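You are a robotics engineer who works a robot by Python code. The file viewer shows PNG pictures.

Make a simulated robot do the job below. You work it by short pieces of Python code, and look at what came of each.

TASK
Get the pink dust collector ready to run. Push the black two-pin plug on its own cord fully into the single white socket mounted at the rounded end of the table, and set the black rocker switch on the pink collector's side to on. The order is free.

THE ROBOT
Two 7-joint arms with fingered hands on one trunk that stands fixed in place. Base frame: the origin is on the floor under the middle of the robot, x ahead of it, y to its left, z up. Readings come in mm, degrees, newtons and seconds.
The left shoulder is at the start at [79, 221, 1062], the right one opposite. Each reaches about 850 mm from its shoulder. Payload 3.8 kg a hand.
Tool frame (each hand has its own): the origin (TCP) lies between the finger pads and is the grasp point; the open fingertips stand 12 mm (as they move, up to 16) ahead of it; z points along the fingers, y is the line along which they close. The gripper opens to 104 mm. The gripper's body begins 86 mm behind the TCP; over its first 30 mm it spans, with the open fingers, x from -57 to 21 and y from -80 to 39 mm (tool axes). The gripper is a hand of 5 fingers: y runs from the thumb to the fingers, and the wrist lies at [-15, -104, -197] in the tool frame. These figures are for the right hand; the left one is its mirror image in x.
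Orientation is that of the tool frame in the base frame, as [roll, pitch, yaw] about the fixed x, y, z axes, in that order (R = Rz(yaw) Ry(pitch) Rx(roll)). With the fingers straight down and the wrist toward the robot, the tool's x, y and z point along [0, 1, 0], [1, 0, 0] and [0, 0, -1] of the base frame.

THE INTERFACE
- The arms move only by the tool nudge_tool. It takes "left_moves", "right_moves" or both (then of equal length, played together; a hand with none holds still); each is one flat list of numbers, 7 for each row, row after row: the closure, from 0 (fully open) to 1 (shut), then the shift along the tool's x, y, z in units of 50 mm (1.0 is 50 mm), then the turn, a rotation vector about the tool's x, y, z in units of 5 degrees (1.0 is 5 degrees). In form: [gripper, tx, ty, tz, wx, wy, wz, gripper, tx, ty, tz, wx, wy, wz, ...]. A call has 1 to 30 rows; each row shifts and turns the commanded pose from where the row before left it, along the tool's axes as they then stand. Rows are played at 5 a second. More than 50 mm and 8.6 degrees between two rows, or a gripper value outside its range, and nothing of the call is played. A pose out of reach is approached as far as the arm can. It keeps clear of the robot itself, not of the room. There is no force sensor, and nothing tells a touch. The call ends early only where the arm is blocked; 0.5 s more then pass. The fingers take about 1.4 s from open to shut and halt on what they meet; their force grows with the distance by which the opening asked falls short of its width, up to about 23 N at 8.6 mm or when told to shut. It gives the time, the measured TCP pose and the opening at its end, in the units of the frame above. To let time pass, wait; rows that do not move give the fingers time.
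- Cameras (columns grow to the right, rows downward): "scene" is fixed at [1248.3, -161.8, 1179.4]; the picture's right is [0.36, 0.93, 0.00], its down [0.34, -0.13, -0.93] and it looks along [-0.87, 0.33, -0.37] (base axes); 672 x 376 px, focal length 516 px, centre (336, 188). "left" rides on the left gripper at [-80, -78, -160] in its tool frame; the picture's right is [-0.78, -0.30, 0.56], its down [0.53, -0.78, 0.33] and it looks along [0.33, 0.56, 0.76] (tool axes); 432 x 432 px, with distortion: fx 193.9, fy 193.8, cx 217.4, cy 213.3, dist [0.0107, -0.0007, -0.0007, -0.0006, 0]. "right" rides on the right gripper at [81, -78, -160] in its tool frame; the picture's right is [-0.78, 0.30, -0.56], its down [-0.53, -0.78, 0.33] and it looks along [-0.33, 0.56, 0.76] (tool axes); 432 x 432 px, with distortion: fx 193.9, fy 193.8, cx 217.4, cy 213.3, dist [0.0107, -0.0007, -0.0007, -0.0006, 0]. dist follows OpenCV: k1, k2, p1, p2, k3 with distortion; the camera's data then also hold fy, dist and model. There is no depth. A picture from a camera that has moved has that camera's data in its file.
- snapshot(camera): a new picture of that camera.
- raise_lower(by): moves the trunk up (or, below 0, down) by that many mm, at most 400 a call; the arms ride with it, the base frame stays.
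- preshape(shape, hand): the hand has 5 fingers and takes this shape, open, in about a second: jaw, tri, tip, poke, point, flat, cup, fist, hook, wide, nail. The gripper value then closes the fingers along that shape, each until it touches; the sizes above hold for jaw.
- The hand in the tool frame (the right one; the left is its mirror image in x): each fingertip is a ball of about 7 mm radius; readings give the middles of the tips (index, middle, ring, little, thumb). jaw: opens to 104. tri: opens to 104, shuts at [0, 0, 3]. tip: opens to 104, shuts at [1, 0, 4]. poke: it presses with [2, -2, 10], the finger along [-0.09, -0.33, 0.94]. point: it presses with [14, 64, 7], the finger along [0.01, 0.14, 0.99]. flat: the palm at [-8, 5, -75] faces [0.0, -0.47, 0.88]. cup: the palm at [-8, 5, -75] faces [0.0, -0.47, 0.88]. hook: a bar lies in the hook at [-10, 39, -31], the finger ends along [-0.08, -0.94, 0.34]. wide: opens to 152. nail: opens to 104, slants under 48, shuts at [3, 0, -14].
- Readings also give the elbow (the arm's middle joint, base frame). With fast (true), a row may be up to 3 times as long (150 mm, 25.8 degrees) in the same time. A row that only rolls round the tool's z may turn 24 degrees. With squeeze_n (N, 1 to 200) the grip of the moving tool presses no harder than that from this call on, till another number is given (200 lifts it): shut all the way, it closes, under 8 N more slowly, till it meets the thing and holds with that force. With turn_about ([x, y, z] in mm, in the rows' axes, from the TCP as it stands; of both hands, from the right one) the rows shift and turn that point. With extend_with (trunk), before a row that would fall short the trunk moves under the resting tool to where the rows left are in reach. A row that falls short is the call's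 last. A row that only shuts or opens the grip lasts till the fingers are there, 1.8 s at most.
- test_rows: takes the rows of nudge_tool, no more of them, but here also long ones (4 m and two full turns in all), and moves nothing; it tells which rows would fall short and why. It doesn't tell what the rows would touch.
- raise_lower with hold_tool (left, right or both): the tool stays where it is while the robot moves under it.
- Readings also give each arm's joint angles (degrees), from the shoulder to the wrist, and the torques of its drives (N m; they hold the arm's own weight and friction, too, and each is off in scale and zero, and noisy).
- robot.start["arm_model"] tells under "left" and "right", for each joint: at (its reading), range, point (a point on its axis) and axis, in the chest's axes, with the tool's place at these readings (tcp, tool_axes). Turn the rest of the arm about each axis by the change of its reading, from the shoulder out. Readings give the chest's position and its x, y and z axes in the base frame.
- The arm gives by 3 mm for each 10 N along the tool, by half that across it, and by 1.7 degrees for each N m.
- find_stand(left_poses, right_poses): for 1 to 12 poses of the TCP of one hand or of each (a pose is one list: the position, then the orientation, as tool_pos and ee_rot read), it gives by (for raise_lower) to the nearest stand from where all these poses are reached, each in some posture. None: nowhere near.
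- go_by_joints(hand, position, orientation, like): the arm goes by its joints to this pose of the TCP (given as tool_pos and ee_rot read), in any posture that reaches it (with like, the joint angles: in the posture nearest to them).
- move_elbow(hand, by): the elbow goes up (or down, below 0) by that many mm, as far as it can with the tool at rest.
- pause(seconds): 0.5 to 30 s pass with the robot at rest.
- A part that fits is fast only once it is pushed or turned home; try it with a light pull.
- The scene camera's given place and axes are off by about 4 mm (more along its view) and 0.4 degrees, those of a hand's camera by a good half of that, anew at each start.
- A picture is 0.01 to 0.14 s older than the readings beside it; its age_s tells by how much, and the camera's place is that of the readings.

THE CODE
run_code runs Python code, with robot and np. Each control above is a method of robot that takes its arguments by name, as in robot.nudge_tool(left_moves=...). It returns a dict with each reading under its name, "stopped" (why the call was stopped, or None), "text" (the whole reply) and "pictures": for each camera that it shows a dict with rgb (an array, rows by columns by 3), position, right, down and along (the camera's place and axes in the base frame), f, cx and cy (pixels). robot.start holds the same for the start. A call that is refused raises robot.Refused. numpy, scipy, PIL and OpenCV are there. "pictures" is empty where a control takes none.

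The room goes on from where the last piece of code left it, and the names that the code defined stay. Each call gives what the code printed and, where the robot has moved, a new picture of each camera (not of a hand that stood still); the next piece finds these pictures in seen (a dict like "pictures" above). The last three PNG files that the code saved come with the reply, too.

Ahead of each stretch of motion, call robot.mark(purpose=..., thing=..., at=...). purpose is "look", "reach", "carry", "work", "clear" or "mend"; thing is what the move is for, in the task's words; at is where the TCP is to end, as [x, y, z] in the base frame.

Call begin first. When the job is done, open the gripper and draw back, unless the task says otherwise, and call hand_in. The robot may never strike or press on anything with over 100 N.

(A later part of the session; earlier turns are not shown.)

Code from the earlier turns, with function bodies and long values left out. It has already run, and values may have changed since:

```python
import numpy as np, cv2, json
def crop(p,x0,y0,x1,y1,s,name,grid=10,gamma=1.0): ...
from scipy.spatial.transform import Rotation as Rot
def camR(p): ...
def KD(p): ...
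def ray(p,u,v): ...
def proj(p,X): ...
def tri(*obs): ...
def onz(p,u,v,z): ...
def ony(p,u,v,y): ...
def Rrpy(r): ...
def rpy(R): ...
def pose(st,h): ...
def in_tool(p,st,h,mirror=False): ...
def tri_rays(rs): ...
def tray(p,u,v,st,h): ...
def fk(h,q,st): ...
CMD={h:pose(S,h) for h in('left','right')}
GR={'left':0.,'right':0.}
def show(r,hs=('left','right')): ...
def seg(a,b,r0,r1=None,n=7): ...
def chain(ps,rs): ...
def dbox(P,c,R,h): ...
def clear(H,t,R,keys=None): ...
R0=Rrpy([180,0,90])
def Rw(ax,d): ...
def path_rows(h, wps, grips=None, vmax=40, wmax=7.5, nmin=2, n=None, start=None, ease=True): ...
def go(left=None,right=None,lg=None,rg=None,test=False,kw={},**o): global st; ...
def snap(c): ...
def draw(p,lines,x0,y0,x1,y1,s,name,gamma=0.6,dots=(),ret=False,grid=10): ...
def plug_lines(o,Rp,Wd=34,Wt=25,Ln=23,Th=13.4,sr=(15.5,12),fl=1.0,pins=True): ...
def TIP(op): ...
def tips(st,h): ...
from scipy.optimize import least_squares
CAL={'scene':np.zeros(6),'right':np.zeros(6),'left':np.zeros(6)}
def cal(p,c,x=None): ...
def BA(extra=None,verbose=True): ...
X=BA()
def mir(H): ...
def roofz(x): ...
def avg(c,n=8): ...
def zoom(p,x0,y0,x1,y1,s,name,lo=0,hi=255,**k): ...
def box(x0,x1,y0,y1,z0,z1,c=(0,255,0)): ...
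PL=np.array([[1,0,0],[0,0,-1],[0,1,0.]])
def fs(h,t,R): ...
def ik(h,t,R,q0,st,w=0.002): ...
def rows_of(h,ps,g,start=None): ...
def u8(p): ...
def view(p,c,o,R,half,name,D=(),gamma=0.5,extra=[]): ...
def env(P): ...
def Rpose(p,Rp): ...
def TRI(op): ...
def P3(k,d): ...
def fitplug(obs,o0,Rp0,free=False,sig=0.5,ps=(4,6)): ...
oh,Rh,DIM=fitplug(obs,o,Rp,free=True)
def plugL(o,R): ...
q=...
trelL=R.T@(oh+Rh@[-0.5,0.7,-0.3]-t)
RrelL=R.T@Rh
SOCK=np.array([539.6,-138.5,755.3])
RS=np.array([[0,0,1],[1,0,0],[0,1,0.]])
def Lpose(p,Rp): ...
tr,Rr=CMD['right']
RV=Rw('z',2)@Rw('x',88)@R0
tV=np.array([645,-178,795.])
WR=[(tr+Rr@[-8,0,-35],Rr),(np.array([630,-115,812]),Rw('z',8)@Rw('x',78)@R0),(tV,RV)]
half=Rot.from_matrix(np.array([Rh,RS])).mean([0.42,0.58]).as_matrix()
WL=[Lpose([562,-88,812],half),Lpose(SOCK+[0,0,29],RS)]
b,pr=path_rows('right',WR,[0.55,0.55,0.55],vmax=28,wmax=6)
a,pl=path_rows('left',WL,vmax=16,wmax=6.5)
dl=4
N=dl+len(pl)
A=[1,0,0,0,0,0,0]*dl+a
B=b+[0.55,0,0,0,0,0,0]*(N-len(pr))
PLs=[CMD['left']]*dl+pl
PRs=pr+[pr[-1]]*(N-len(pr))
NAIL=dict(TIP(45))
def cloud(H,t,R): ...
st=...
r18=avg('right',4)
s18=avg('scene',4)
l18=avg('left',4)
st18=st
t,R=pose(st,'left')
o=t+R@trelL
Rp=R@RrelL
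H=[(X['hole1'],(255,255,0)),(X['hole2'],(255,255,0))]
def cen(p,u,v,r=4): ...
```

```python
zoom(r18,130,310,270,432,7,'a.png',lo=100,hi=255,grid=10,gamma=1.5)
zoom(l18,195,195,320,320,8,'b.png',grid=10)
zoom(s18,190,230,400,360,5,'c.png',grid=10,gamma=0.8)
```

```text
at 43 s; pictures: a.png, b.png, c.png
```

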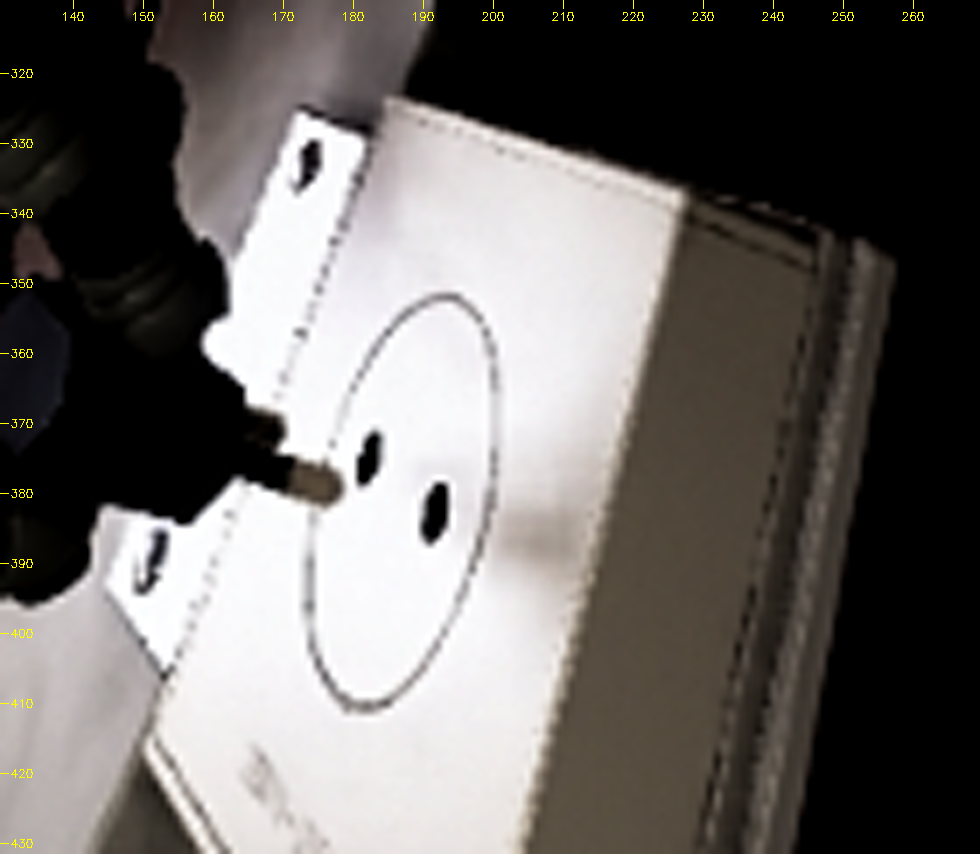

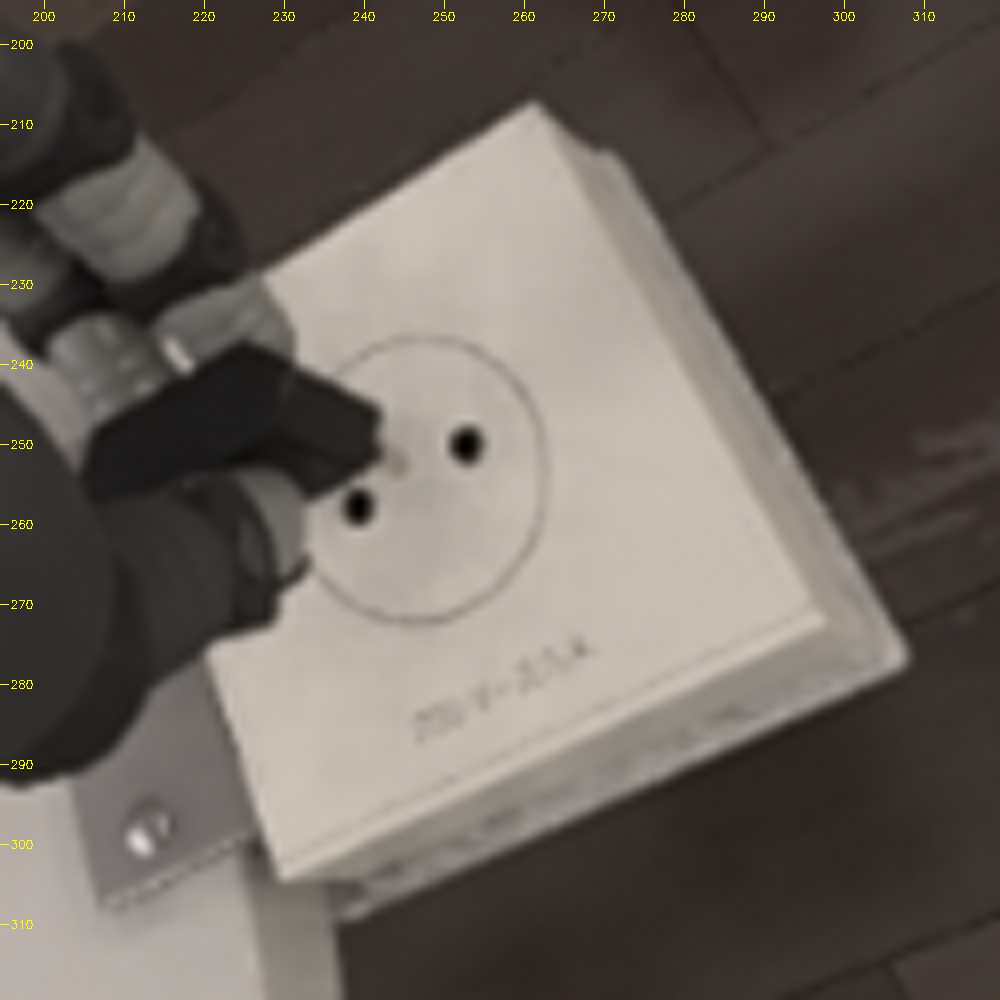

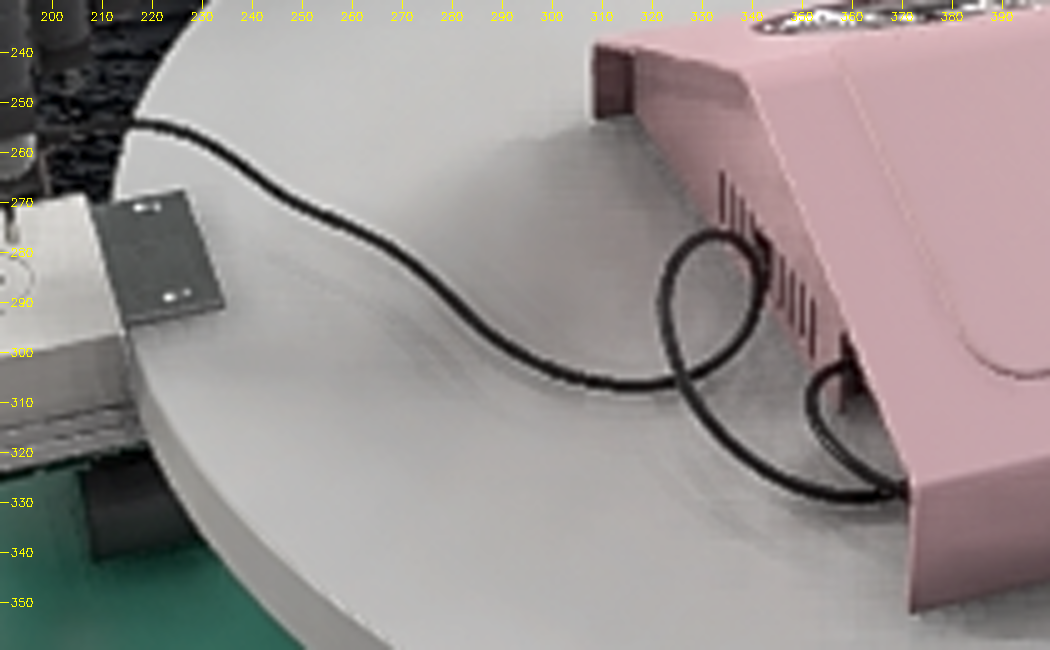

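```python
SP={'h1':SOCK+[0,9.55,0],'h2':SOCK+[0,-9.55,0],'A':SOCK+[-41.5,41.5,0],'B':SOCK+[-41.5,-41.5,0],'C':SOCK+[41.5,-41.5,0],'D':SOCK+[41.5,41.5,0]}
def fitrel(obs,o0,Rp0,verbose=True):
    n=len(obs)
    def P(k,d,pin):
        if k in('-s','+s'): return np.array([(1 if k[0]=='+' else -1)*pin[2],-pin[0],0])
        if k in('-p','+p'): return np.array([(1 if k[0]=='+' else -1)*pin[2],-pin[1],0])
        return P3(k,d)
    def un(x): return o0+x[:3],Rp0@Rot.from_rotvec(np.radians(x[3:6])).as_matrix(),DIM+x[6:10],np.array([10,17,9.5])+x[10:13]
    def f(x):
        o,Rp,d,pin=un(x);r=[x[:3]/8,x[3:6]/8,x[6:10]/1.,x[10:13]/[.7,.7,.2]]
        for i,(p,c,ob) in enumerate(obs):
            e=x[13+6*i:19+6*i];q=cal(p,c,CAL[c]+e);r.append(e/([1,1,1,.05,.05,.05] if c=='scene' else [2.5,2.5,2.5,.35,.35,.35]))
            for k,uv in ob:
                if k in SP: r.append((proj(q,SP[k])[0]-uv)/(0.15 if k[0]=='h' else 0.7))
                else: r.append((proj(q,o+Rp@P(k,d,pin))[0]-uv)/(0.25 if k[1] in'sp' else 0.5))
        return np.concatenate(r)
    s=least_squares(f,np.zeros(13+6*n),loss='soft_l1',f_scale=1.5);o,Rp,d,pin=un(s.x)
    C=np.linalg.inv(s.jac.T@s.jac)
    if verbose:
        print('dim',d,'pin',pin,'cost',round(s.cost,1),'sd',np.sqrt(np.diag(C))[:6],'cams',s.x[13:])
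        print('front face rel socket',o-SOCK,'rot (base axes)',np.degrees(Rot.from_matrix(Rp@RS.T).as_rotvec()))
        for k,h in(('+','h1'),('-','h2')): print(k,'tip rel hole',o+Rp@[(1 if k=='+' else -1)*pin[2],-pin[1]-2,0]-SP[h])
        for i,(p,c,ob) in enumerate(obs):
            q=cal(p,c,CAL[c]+s.x[13+6*i:19+6*i]);print(c,{k:np.round(proj(q,SP[k] if k in SP else o+Rp@P(k,d,pin))[0]-uv,1).tolist() for k,uv in ob})
    return o,Rp,[cal(p,c,CAL[c]+s.x[13+6*i:19+6*i]) for i,(p,c,ob) in enumerate(obs)]
obs18=[(r18,'right',[('-s',(170.6,377.2)),('-p',(176.0,379.0)),('+p',(167.5,370.9)),('+bt',(134,349.7)),('-bt',(140.7,357.3)),('-br',(138.3,369)),('-bu',(131.7,376)),('+bu',(125.8,366)),('-ft',(164.3,365)),('-fu',(156,384.3)),('-fr',(163.3,376.3)),('h1',(182.1,375.2)),('h2',(191.8,382.8)),('D',(184.7,323)),('C',(227.7,336.7)),('A',(149.7,416.5))]),
(s18,'scene',[('-s',(178.6,276.3)),('-p',(178.9,279.9)),('+s',(191.7,274)),('+p',(192.1,277.3)),('h1',(188.5,285.75)),('h2',(175.28,288.4)),('A',(206.5,268.3)),('B',(151.3,278.3)),('C',(154.3,308)),('D',(214.3,296.3))]),
(l18,'left',[('-bt',(224.8,236.8)),('-br',(231,240.2)),('-bu',(229.3,248)),('+bt',(206.5,248.3)),('+br',(204.7,255)),('-fr',(242.3,245.7)),('-fu',(242,251.7)),('-p',(244.2,252.4)),('h1',(239.3,257.9)),('h2',(252.85,250.2)),('C',(261.3,207)),('B',(297.7,272)),('A',(229.5,304.7))])]
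o18,R18,Q18=fitrel(obs18,o,Rp)
```

```text
dim [32.57 23.36 22.85 12.5 ] pin [10.93 16.85  9.57] cost 20.0 sd [0.17 0.22 0.37 0.35 0.46 0.51] cams [ 0.39  1.65  1.41  0.14  0.14  0.04 -0.01 -0.08  0.04  0.    0.   -0.   -4.68  0.64  0.7   0.15  0.1   0.09]
front face rel socket [-0.89  6.28 29.34] rot (base axes) [ 0.99  1.84 -0.89]
+ tip rel hole [-1.34  6.63 10.67]
- tip rel hole [-1.64  6.6  10.34]
right {'-s': [-0.1, -0.1], '-p': [0.1, -0.0], '+p': [0.2, 0.1], '+bt': [-0.2, -0.3], '-bt': [0.4, 0.1], '-br': [-0.1, -0.3], '-bu': [0.3, 0.3], '+bu': [-0.4, 0.0], '-ft': [0.2, 0.6], '-fu': [0.9, -0.4], '-fr': [-0.5, 0.4], 'h1': [0.0, -0.1], 'h2': [-0.2, 0.0], 'D': [0.2, -0.4], 'C': [-0.0, 0.1], 'A': [0.0, 0.3]}
scene {'-s': [-0.2, 0.1], '-p': [-0.0, -0.1], '+s': [-0.1, -0.1], '+p': [-0.0, -0.0], 'h1': [0.1, 0.1], 'h2': [0.1, -0.1], 'A': [-0.1, 0.4], 'B': [0.2, 0.3], 'C': [-0.1, 0.0], 'D': [0.0, -0.2]}
left {'-bt': [0.4, -0.0], '-br': [0.0, -0.1], '-bu': [-0.2, 0.1], '+bt': [0.0, -0.4], '+br': [-0.2, 0.5], '-fr': [-0.2, 0.1], '-fu': [-1.6, 1.5], '-p': [-0.3, -0.2], 'h1': [0.1, -0.1], 'h2': [0.1, 0.0], 'C': [-0.0, 0.6], 'B': [-0.2, 0.4], 'A': [0.1, -0.1]}
at 43 s; pictures: none, as the robot has not moved
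```

```python
def correct(o,Rp,h,rot=1.0,off=(0,0)):
    tipm=o+Rp@[0,-19,0];dR=Rot.from_rotvec(rot*Rot.from_matrix(RS@Rp.T).as_rotvec()).as_matrix()
    tc,Rc=CMD['left'];arm=Rp@RrelL.T@(-trelL)+Rp@[0,19,0]
    return tc+(SOCK+[off[0],off[1],h]-tipm)+(dR@arm-arm),dR@Rc
tgt=correct(o18,R18,2.5);print(tgt[0]-CMD['left'][0])
robot.mark(purpose='carry',thing='black two-pin plug to the white socket',at=tgt[0].tolist())
stp=st
st=go(left=[tgt],n=4)
snap('left');r19=avg('right',4);s19=avg('scene',4);l19=avg('left',4);st19=st
t0_,R0_=pose(st18,'left');trelW=R0_.T@(o18-t0_);RrelW=R0_.T@R18
t,R=pose(st,'left');o=t+R@trelW;Rp=R@RrelW;print('pred',o+Rp@[0,-19,0]-SOCK,np.degrees(Rot.from_matrix(Rp@RS.T).as_rotvec()))
zoom(r19,130,348,202,398,14,'a.png',lo=0,hi=255,grid=5,gamma=0.75)
zoom(s19,164,266,198,296,28,'b.png',lo=0,hi=230,grid=5,gamma=1.0)
zoom(l19,200,230,260,268,17,'c.png',lo=0,hi=200,grid=5,gamma=0.6)
```

```text
[ 0.38 -6.   -7.82]
t 44.8 stopped None
left [ 541.2 -144.2  792.1] [178.4, 1.1, 91.1] open 8.2 err [ 0.74 -0.37 -0.05] [-0.    0.33  0.08]
   tips [[-6.9, 9.8, 3.4], [9.8, 11.2, 2.4], [25.1, -4.2, -65.2], [36.8, -5.9, -70.8], [1.3, -12.3, 2.0]] 
   q [69.7, -3.5, -67.4, 84.6, 14.5, -94.1, 69.4] tau [13.02, -6.13, 5.41, 4.01, -0.62, 0.21, -0.05] elbow [328.3, 177.3, 909.9]
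chest [41.0, -1.2, 1071.0]
7.58698134473856
0.6026261047911089
5.478575698161279
pred [ 0.04 -2.54  1.42] [-0.19  0.22  0.02]
at 45 s; pictures: scene, left, a.png, b.png, c.png
```

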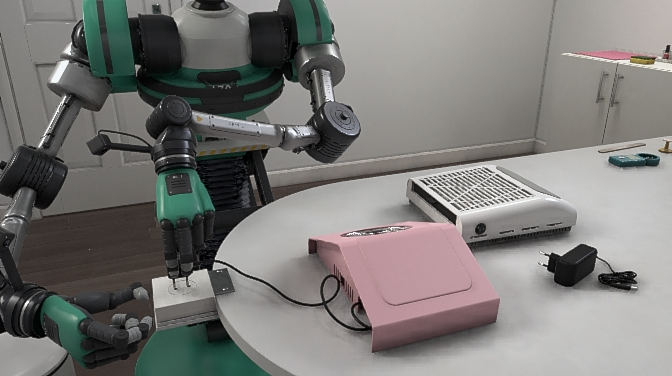

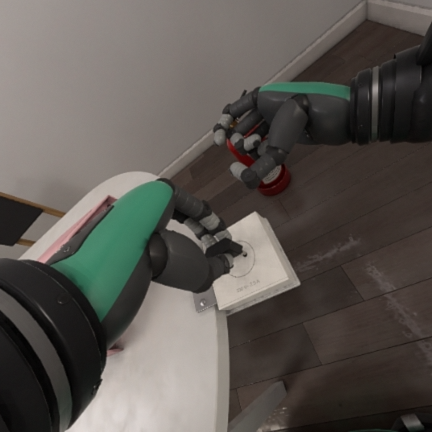

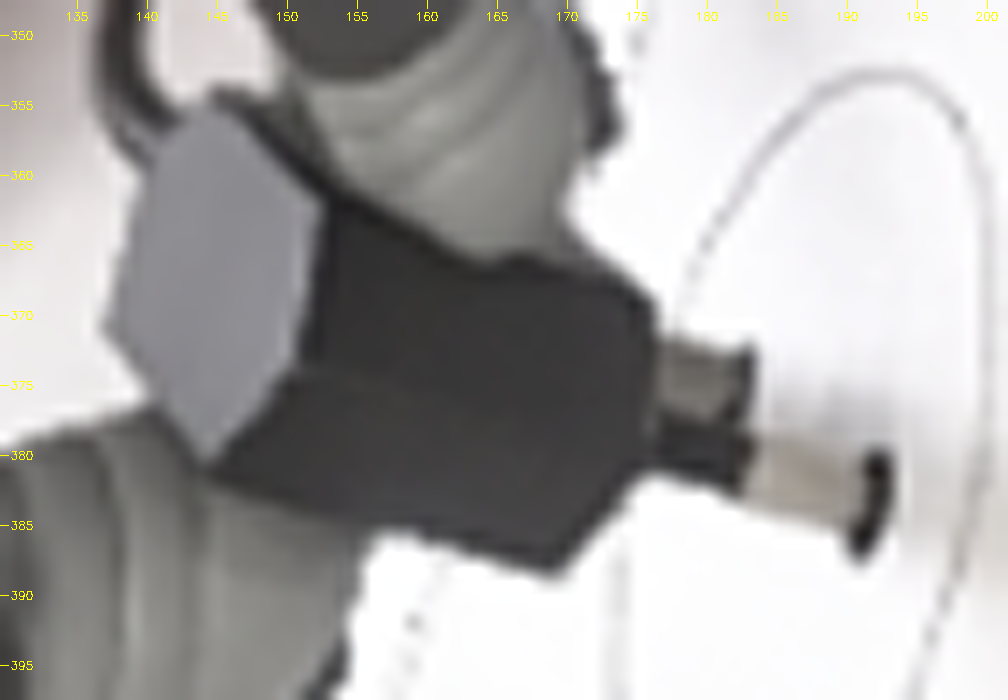

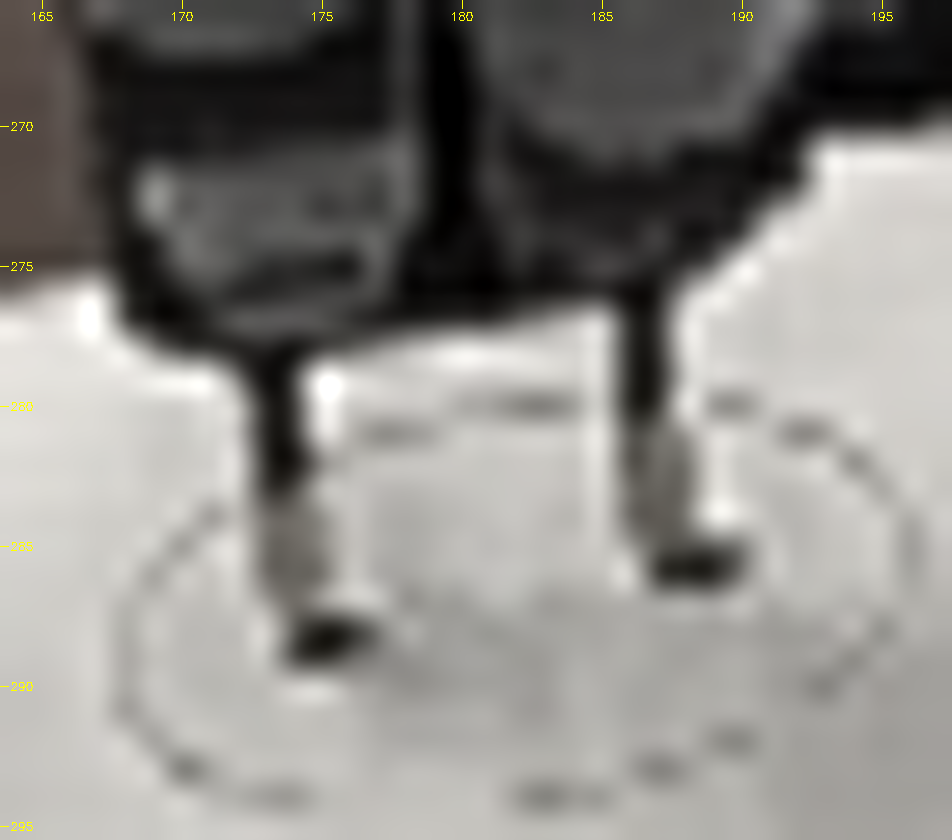

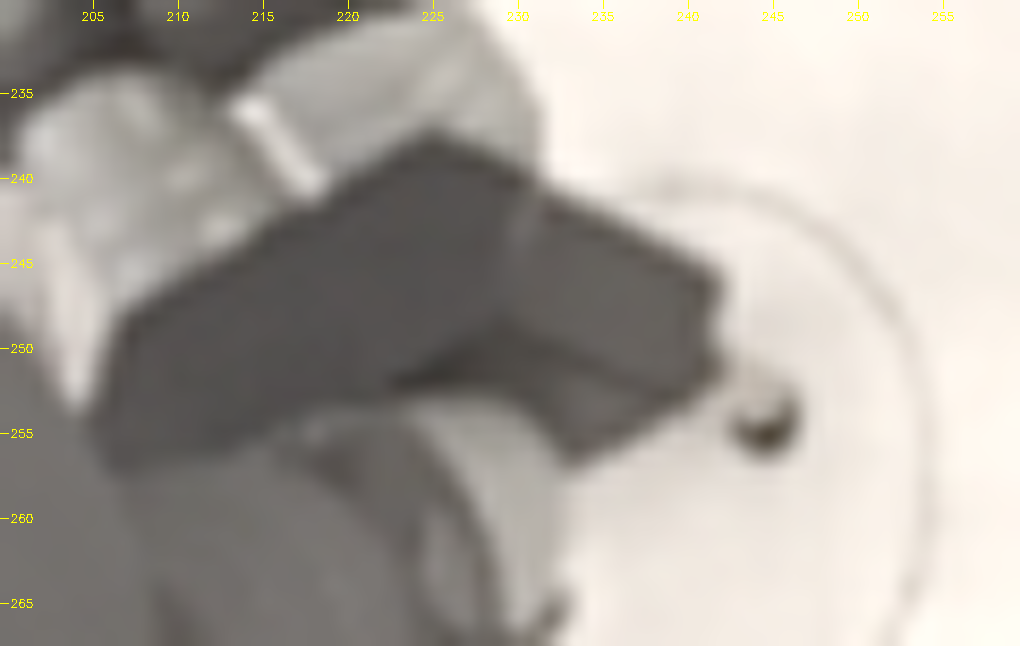

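```python
def shift(a,b,x0,y0,x1,y1):
    A=a['rgb'].mean(2).astype(np.float32)[y0:y1,x0:x1];B=b['rgb'].mean(2).astype(np.float32)[y0:y1,x0:x1]
    M=np.eye(2,3,dtype=np.float32);cv2.findTransformECC(A,B,M,cv2.MOTION_TRANSLATION,(3,100,1e-6),None,3);return M[:,2].astype(float)
sh=(shift(r18,r19,196,320,262,365)+shift(r18,r19,165,398,250,430))/2;print(sh,shift(r18,r19,196,320,262,365))
def sk(ob,sh): return [(k,tuple(np.array(uv)+sh)) for k,uv in ob if k in SP]
lb=[(k,uv) for k,uv in obs18[2][2] if k not in SP and k!='-fu']
obs19=[(r19,'right',[('-s',(182.7,381.0)),('-p',(188.3,382.5)),('+p',(179.5,375.0)),('+bt',(145.3,354)),('-bt',(152.7,362)),('-br',(150.7,373.8)),('-bu',(144,381)),('+bu',(136.8,371)),('-ft',(176.3,369)),('-fu',(169.2,388.8)),('-fr',(175.5,380.5))]+sk(obs18[0][2],sh)),
(s19,'scene',[('-s',(173.6,282.7)),('-p',(174.0,286.2)),('+s',(186.8,280.5)),('+p',(187.15,283.7))]+sk(obs18[1][2],0)),
(l19,'left',lb+[('h2',(244.5,254.2))])]
o19,R19,Q19=fitrel(obs19,o,Rp)
```

```text
[-0.1   0.83] [-0.06  0.7 ]
dim [32.82 23.4  22.83 12.64] pin [10.91 16.91  9.47] cost 11.3 sd [0.15 0.22 0.34 0.36 0.46 0.52] cams [ 0.57  1.03  0.61  0.21  0.15  0.09  0.   -0.09  0.03  0.    0.    0.   -3.24 -0.22 -1.14  0.1   0.01 -0.07]
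front face rel socket [ 0.57 -1.43 21.2 ] rot (base axes) [-0.72  0.53 -0.14]
+ tip rel hole [ 0.42 -1.75  2.17]
- tip rel hole [ 0.37 -1.58  2.41]
right {'-s': [0.1, -0.1], '-p': [0.1, 0.2], '+p': [-0.1, -0.1], '+bt': [-0.5, -0.1], '-bt': [0.1, -0.3], '-br': [-0.2, -0.4], '-bu': [0.5, 0.5], '+bu': [0.2, 0.2], '-ft': [0.1, 0.3], '-fu': [0.4, -0.4], '-fr': [-0.2, 0.3], 'h1': [0.1, -0.1], 'h2': [-0.2, 0.1], 'D': [0.2, -0.5], 'C': [-0.2, 0.2], 'A': [0.1, 0.3]}
scene {'-s': [-0.1, -0.0], '-p': [-0.1, -0.1], '+s': [-0.1, -0.2], '+p': [-0.1, 0.1], 'h1': [0.1, 0.1], 'h2': [0.1, -0.1], 'A': [-0.1, 0.4], 'B': [0.2, 0.3], 'C': [-0.1, 0.0], 'D': [0.0, -0.2]}
left {'-bt': [0.2, 0.1], '-br': [-0.1, -0.1], '-bu': [-0.4, 0.2], '+bt': [0.1, -0.5], '+br': [-0.3, 0.5], '-fr': [-0.2, 0.2], '-p': [-0.2, 0.0], 'h2': [0.2, -0.0]}
at 45 s; pictures: none, as the robot has not moved
```

```python
t1,R1=correct(o19,R19,1.5,rot=0.6);t2=t1+[0,0,-5.5]
robot.mark(purpose='work',thing='black two-pin plug into the white socket',at=(t1+[0,0,-20.5]).tolist())
rows=rows_of('left',[(t1,R1),(t1+[0,0,-0.5],R1),(t1+[0,0,-2],R1),(t1+[0,0,-3.8],R1),(t2,R1)],1.)
st=robot.nudge_tool(left_moves=rows);CMD['left']=(t2,R1);show(st,['left'])
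snap('left');r20=avg('right',4);s20=avg('scene',4);l20=avg('left',4);st20=st
t0_,R0_=pose(st19,'left');trelW=R0_.T@(o19-t0_);RrelW=R0_.T@R19
t,R=pose(st,'left');o=t+R@trelW;Rp=R@RrelW;print('pred',o+Rp@[0,-19,0]-SOCK,np.degrees(Rot.from_matrix(Rp@RS.T).as_rotvec()))
zoom(r20,130,348,202,398,14,'a.png',lo=0,hi=255,grid=5,gamma=0.75)
zoom(s20,164,266,198,296,28,'b.png',lo=0,hi=230,grid=5,gamma=1.0)
zoom(l20,200,230,260,268,17,'c.png',lo=0,hi=200,grid=5,gamma=0.6)
```

```text
t 46.1 stopped None
left [ 539.4 -141.9  786.2] [178.1, 0.7, 91.0] open 8.2 err [-0.47  0.53  0.24] [-0.03  0.35 -0.1 ]
   tips [[-6.9, 10.8, 3.3], [9.8, 11.2, 2.4], [25.1, -4.2, -65.2], [36.8, -5.9, -70.8], [1.3, -12.3, 2.0]] 
   q [74.6, -1.5, -73.7, 84.4, 20.4, -92.2, 74.7] tau [12.7, -5.81, 5.77, 3.3, -0.43, 0.2, -0.14] elbow [337.0, 185.5, 925.5]
chest [40.7, -1.2, 1071.8]
6.49619143179352
0.6031467204967673
3.8050980706270217
pred [-1.22  0.88 -3.68] [-0.31  0.23 -0.23]
at 46 s; pictures: scene, left, a.png, b.png, c.png
```

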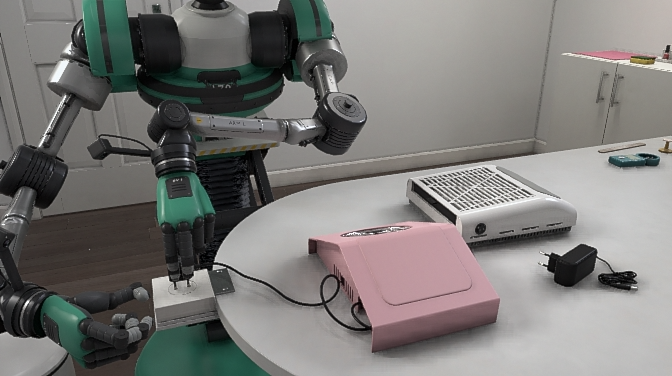

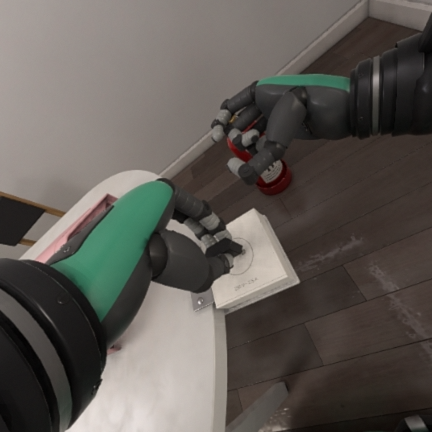

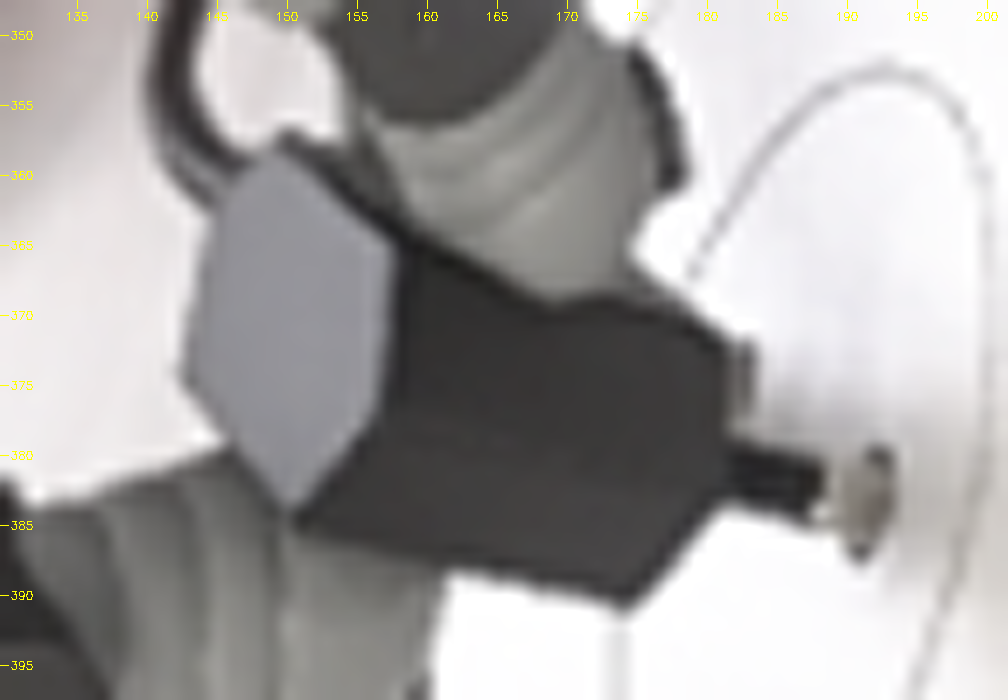

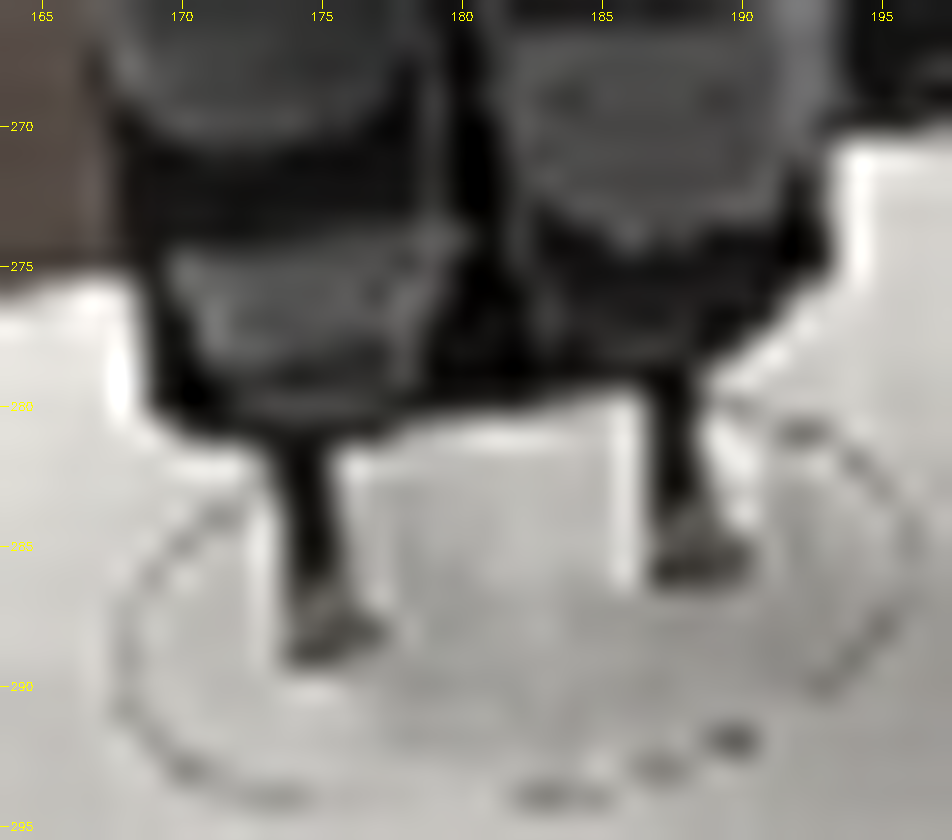

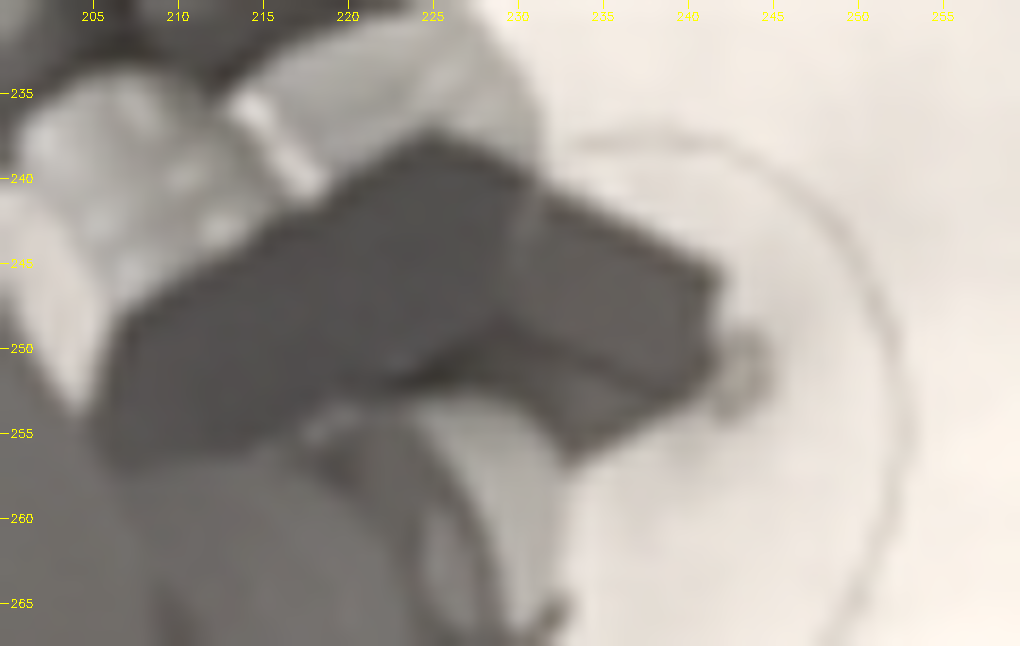

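```python
t3=t2+[0.2,0,-19]
robot.mark(purpose='work',thing='black two-pin plug into the white socket',at=t3.tolist())
st=go(left=[(t3,R1)],n=7)
snap('left');r21=avg('right',4);s21=avg('scene',4);l21=avg('left',4);st21=st
t,R=pose(st,'left');o=t+R@trelW;Rp=R@RrelW;print('pred front',o-SOCK,np.degrees(Rot.from_matrix(Rp@RS.T).as_rotvec()))
sh=(shift(r18,r21,200,320,262,365)+shift(r18,r21,200,402,250,430))/2;print(sh)
q=u8(Q18[0]);q['rgb']=u8(r21)['rgb'];q['cx']+=sh[0];q['cy']+=sh[1]
draw(q,plugL(SOCK,RS),140,350,212,404,14,'a.png',gamma=0.7,grid=5)
zoom(s21,160,266,202,300,24,'b.png',lo=0,hi=230,grid=5,gamma=0.8)
zoom(l21,200,230,260,268,17,'c.png',lo=0,hi=200,grid=5,gamma=0.6)
```

```text
t 47.7 stopped None
left [ 540.7 -144.1  775.4] [177.7, 1.0, 91.0] open 8.6 err [ 0.63 -1.67  8.44] [-0.32 -0.06 -0.09]
   tips [[-7.3, 9.7, 4.0], [9.8, 11.2, 2.4], [25.1, -4.2, -65.2], [36.8, -5.9, -70.8], [1.3, -12.3, 2.0]] 
   q [73.6, -1.7, -74.2, 83.2, 19.3, -90.5, 74.9] tau [6.5, -3.5, 0.96, 0.14, 0.89, -0.16, -0.12] elbow [334.4, 184.1, 921.6]
chest [39.4, 0.9, 1072.2]
3.774082332986954
0.6030896187343266
1.7612830488808757
pred front [ 0.27 -1.3   4.5 ] [-0.6  -0.17 -0.23]
Traceback (most recent call last):
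  File "code50", line 7, in <module>
    sh=(shift(r18,r21,200,320,262,365)+shift(r18,r21,200,402,250,430))/2;print(sh)
                                       ~~~~~^^^^^^^^^^^^^^^^^^^^^^^^^
  File "code48", line 4, in shift
    M=np.eye(2,3,dtype=np.float32);cv2.findTransformECC(A,B,M,cv2.MOTION_TRANSLATION,(3,100,1e-6),None,3);return M[:,2].astype(float)
                                   ~~~~~~~~~~~~~~~~~~~~^^^^^^^^^^^^^^^^^^^^^^^^^^^^^^^^^^^^^^^^^^^^^^^^^^
cv2.error: OpenCV(4.12.0) /io/opencv/modules/video/src/ecc.cpp:574: error: (-7:Iterations do not converge) NaN encountered. in function 'findTransformECC'
at 48 s; pictures: scene, left
```

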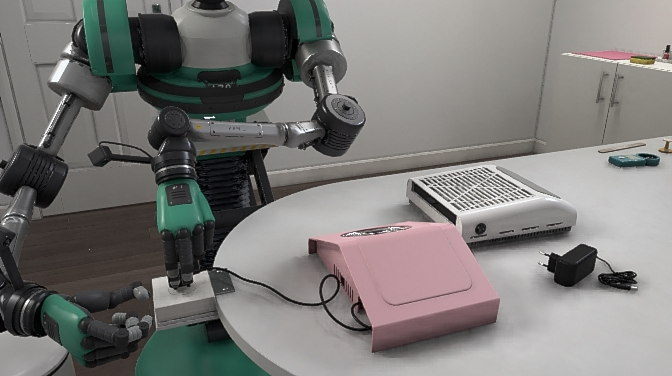

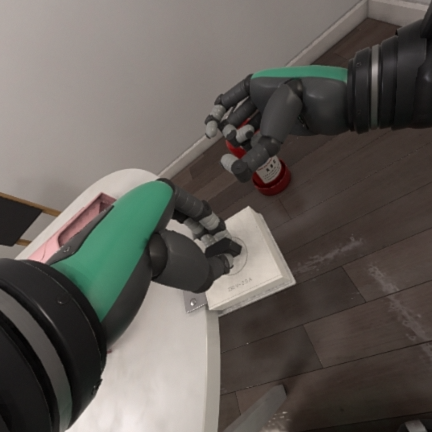

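```python
zoom(r21,140,345,212,404,14,'a.png',lo=0,hi=255,grid=5,gamma=0.75)
zoom(s21,160,266,202,300,24,'b.png',lo=0,hi=230,grid=5,gamma=0.8)
zoom(l21,200,230,260,268,17,'c.png',lo=0,hi=200,grid=5,gamma=0.6)
def jac(h,q,st):
    t,R,p=fk(h,q,st);J=[]
    for i in range(7):
        d=np.array(q,float);d[i]+=0.01;t2_,R2_,_=fk(h,d,st);J.append(np.r_[(t2_-t)/1000,Rot.from_matrix(R2_@R.T).as_rotvec()]/np.radians(0.01))
    return np.array(J).T
def force(a,b,h='left'):
    J=jac(h,b[h+'_joint angles'],b)[:3];dt=np.array(b[h+'_joint torques'])-a[h+'_joint torques']
    return np.linalg.lstsq(J.T,dt,rcond=None)[0]
print('force by the hand',force(st20,st21))
```

```text
force by the hand [  1.15  -1.39 -14.83]
at 48 s; pictures: a.png, b.png, c.png
```

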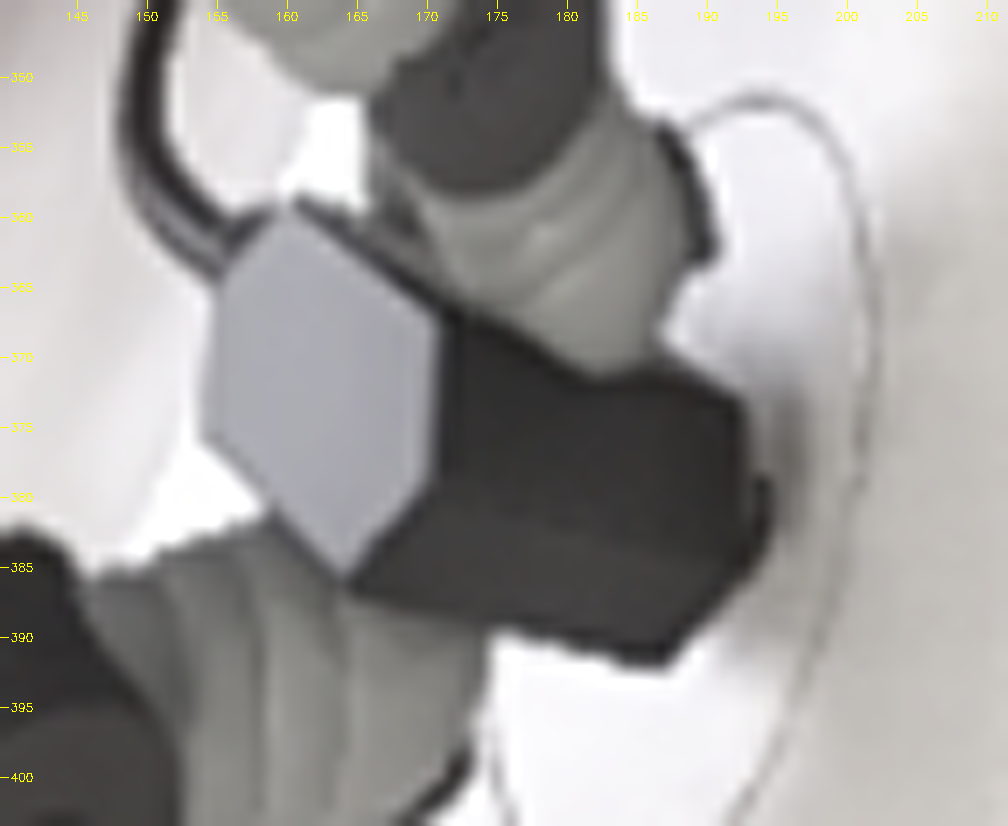

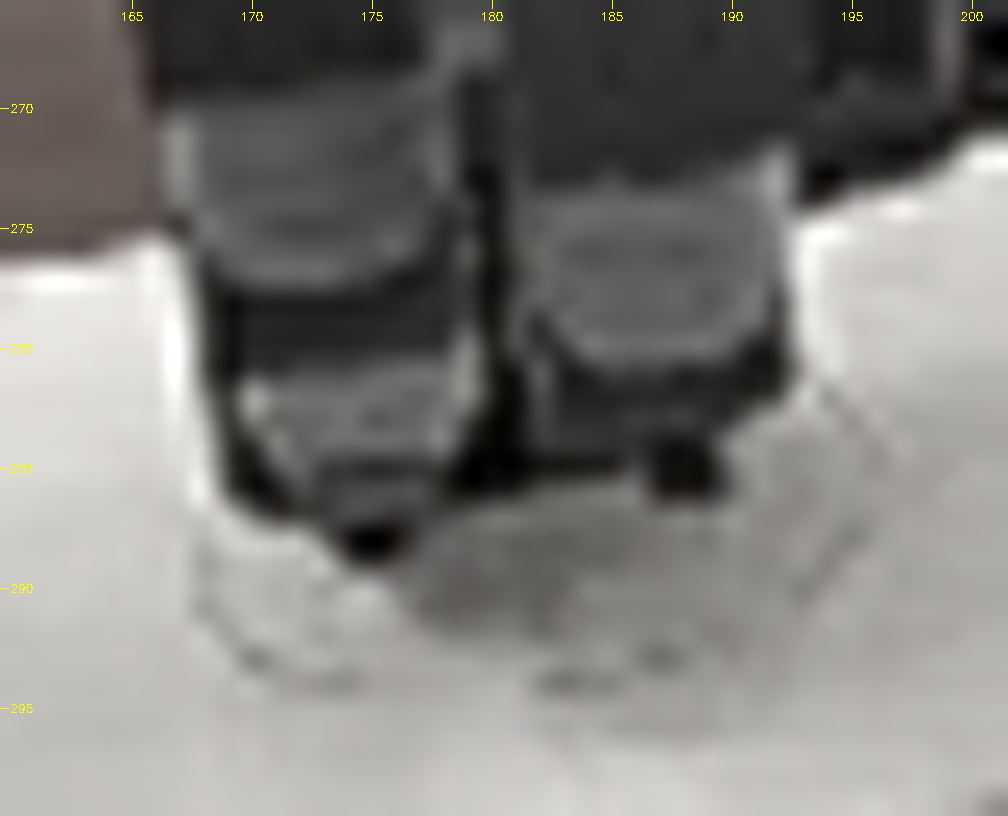

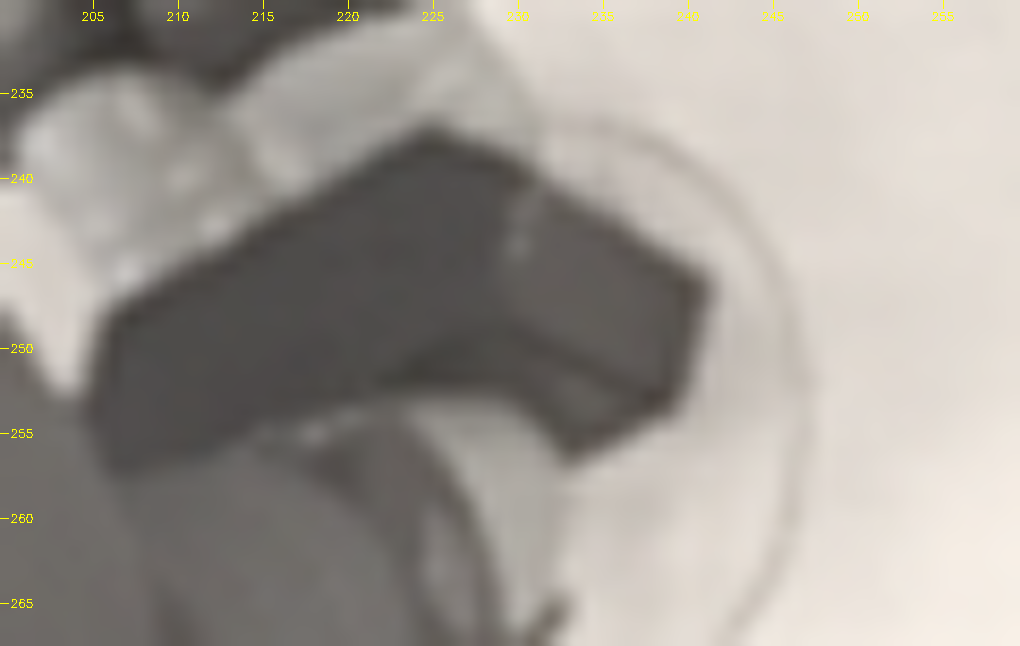

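```python
t4=t3+[-0.3,1.3,-9]
robot.mark(purpose='work',thing='black two-pin plug into the white socket',at=(t4+[0,0,12]).tolist())
st=go(left=[(t4,R1)],n=4)
snap('left');r22=avg('right',4);s22=avg('scene',4);l22=avg('left',4);st22=st
t,R=pose(st,'left');o=t+R@trelW;Rp=R@RrelW;print('pred front',o-SOCK,np.degrees(Rot.from_matrix(Rp@RS.T).as_rotvec()),'force',force(st20,st))
zoom(r22,140,345,212,404,14,'a.png',lo=0,hi=255,grid=5,gamma=0.75)
zoom(s22,160,266,202,300,24,'b.png',lo=0,hi=230,grid=5,gamma=0.8)
zoom(l22,200,230,260,268,17,'c.png',lo=0,hi=200,grid=5,gamma=0.6)
```

```text
t 48.7 stopped None
left [ 540.2 -140.8  769.6] [177.6, 1.1, 91.1] open 8.7 err [ 0.43  0.33 11.64] [-0.42 -0.16  0.01]
   tips [[-10.0, 10.1, 5.2], [9.8, 11.2, 2.4], [25.1, -4.2, -65.2], [36.8, -5.9, -70.8], [-0.5, -11.2, 2.2]] 
   q [72.9, -1.2, -74.5, 83.5, 18.6, -89.9, 75.2] tau [3.12, -2.2, -1.07, -0.93, 1.74, -0.44, -0.24] elbow [330.9, 185.8, 919.4]
chest [38.9, 1.1, 1072.2]
4.095465901781816
0.6254724664899366
2.4542211749196787
pred front [-0.21  1.97 -1.31] [-0.7  -0.27 -0.13] force [ -0.13  -0.78 -21.09]
at 49 s; pictures: scene, left, a.png, b.png, c.png
```

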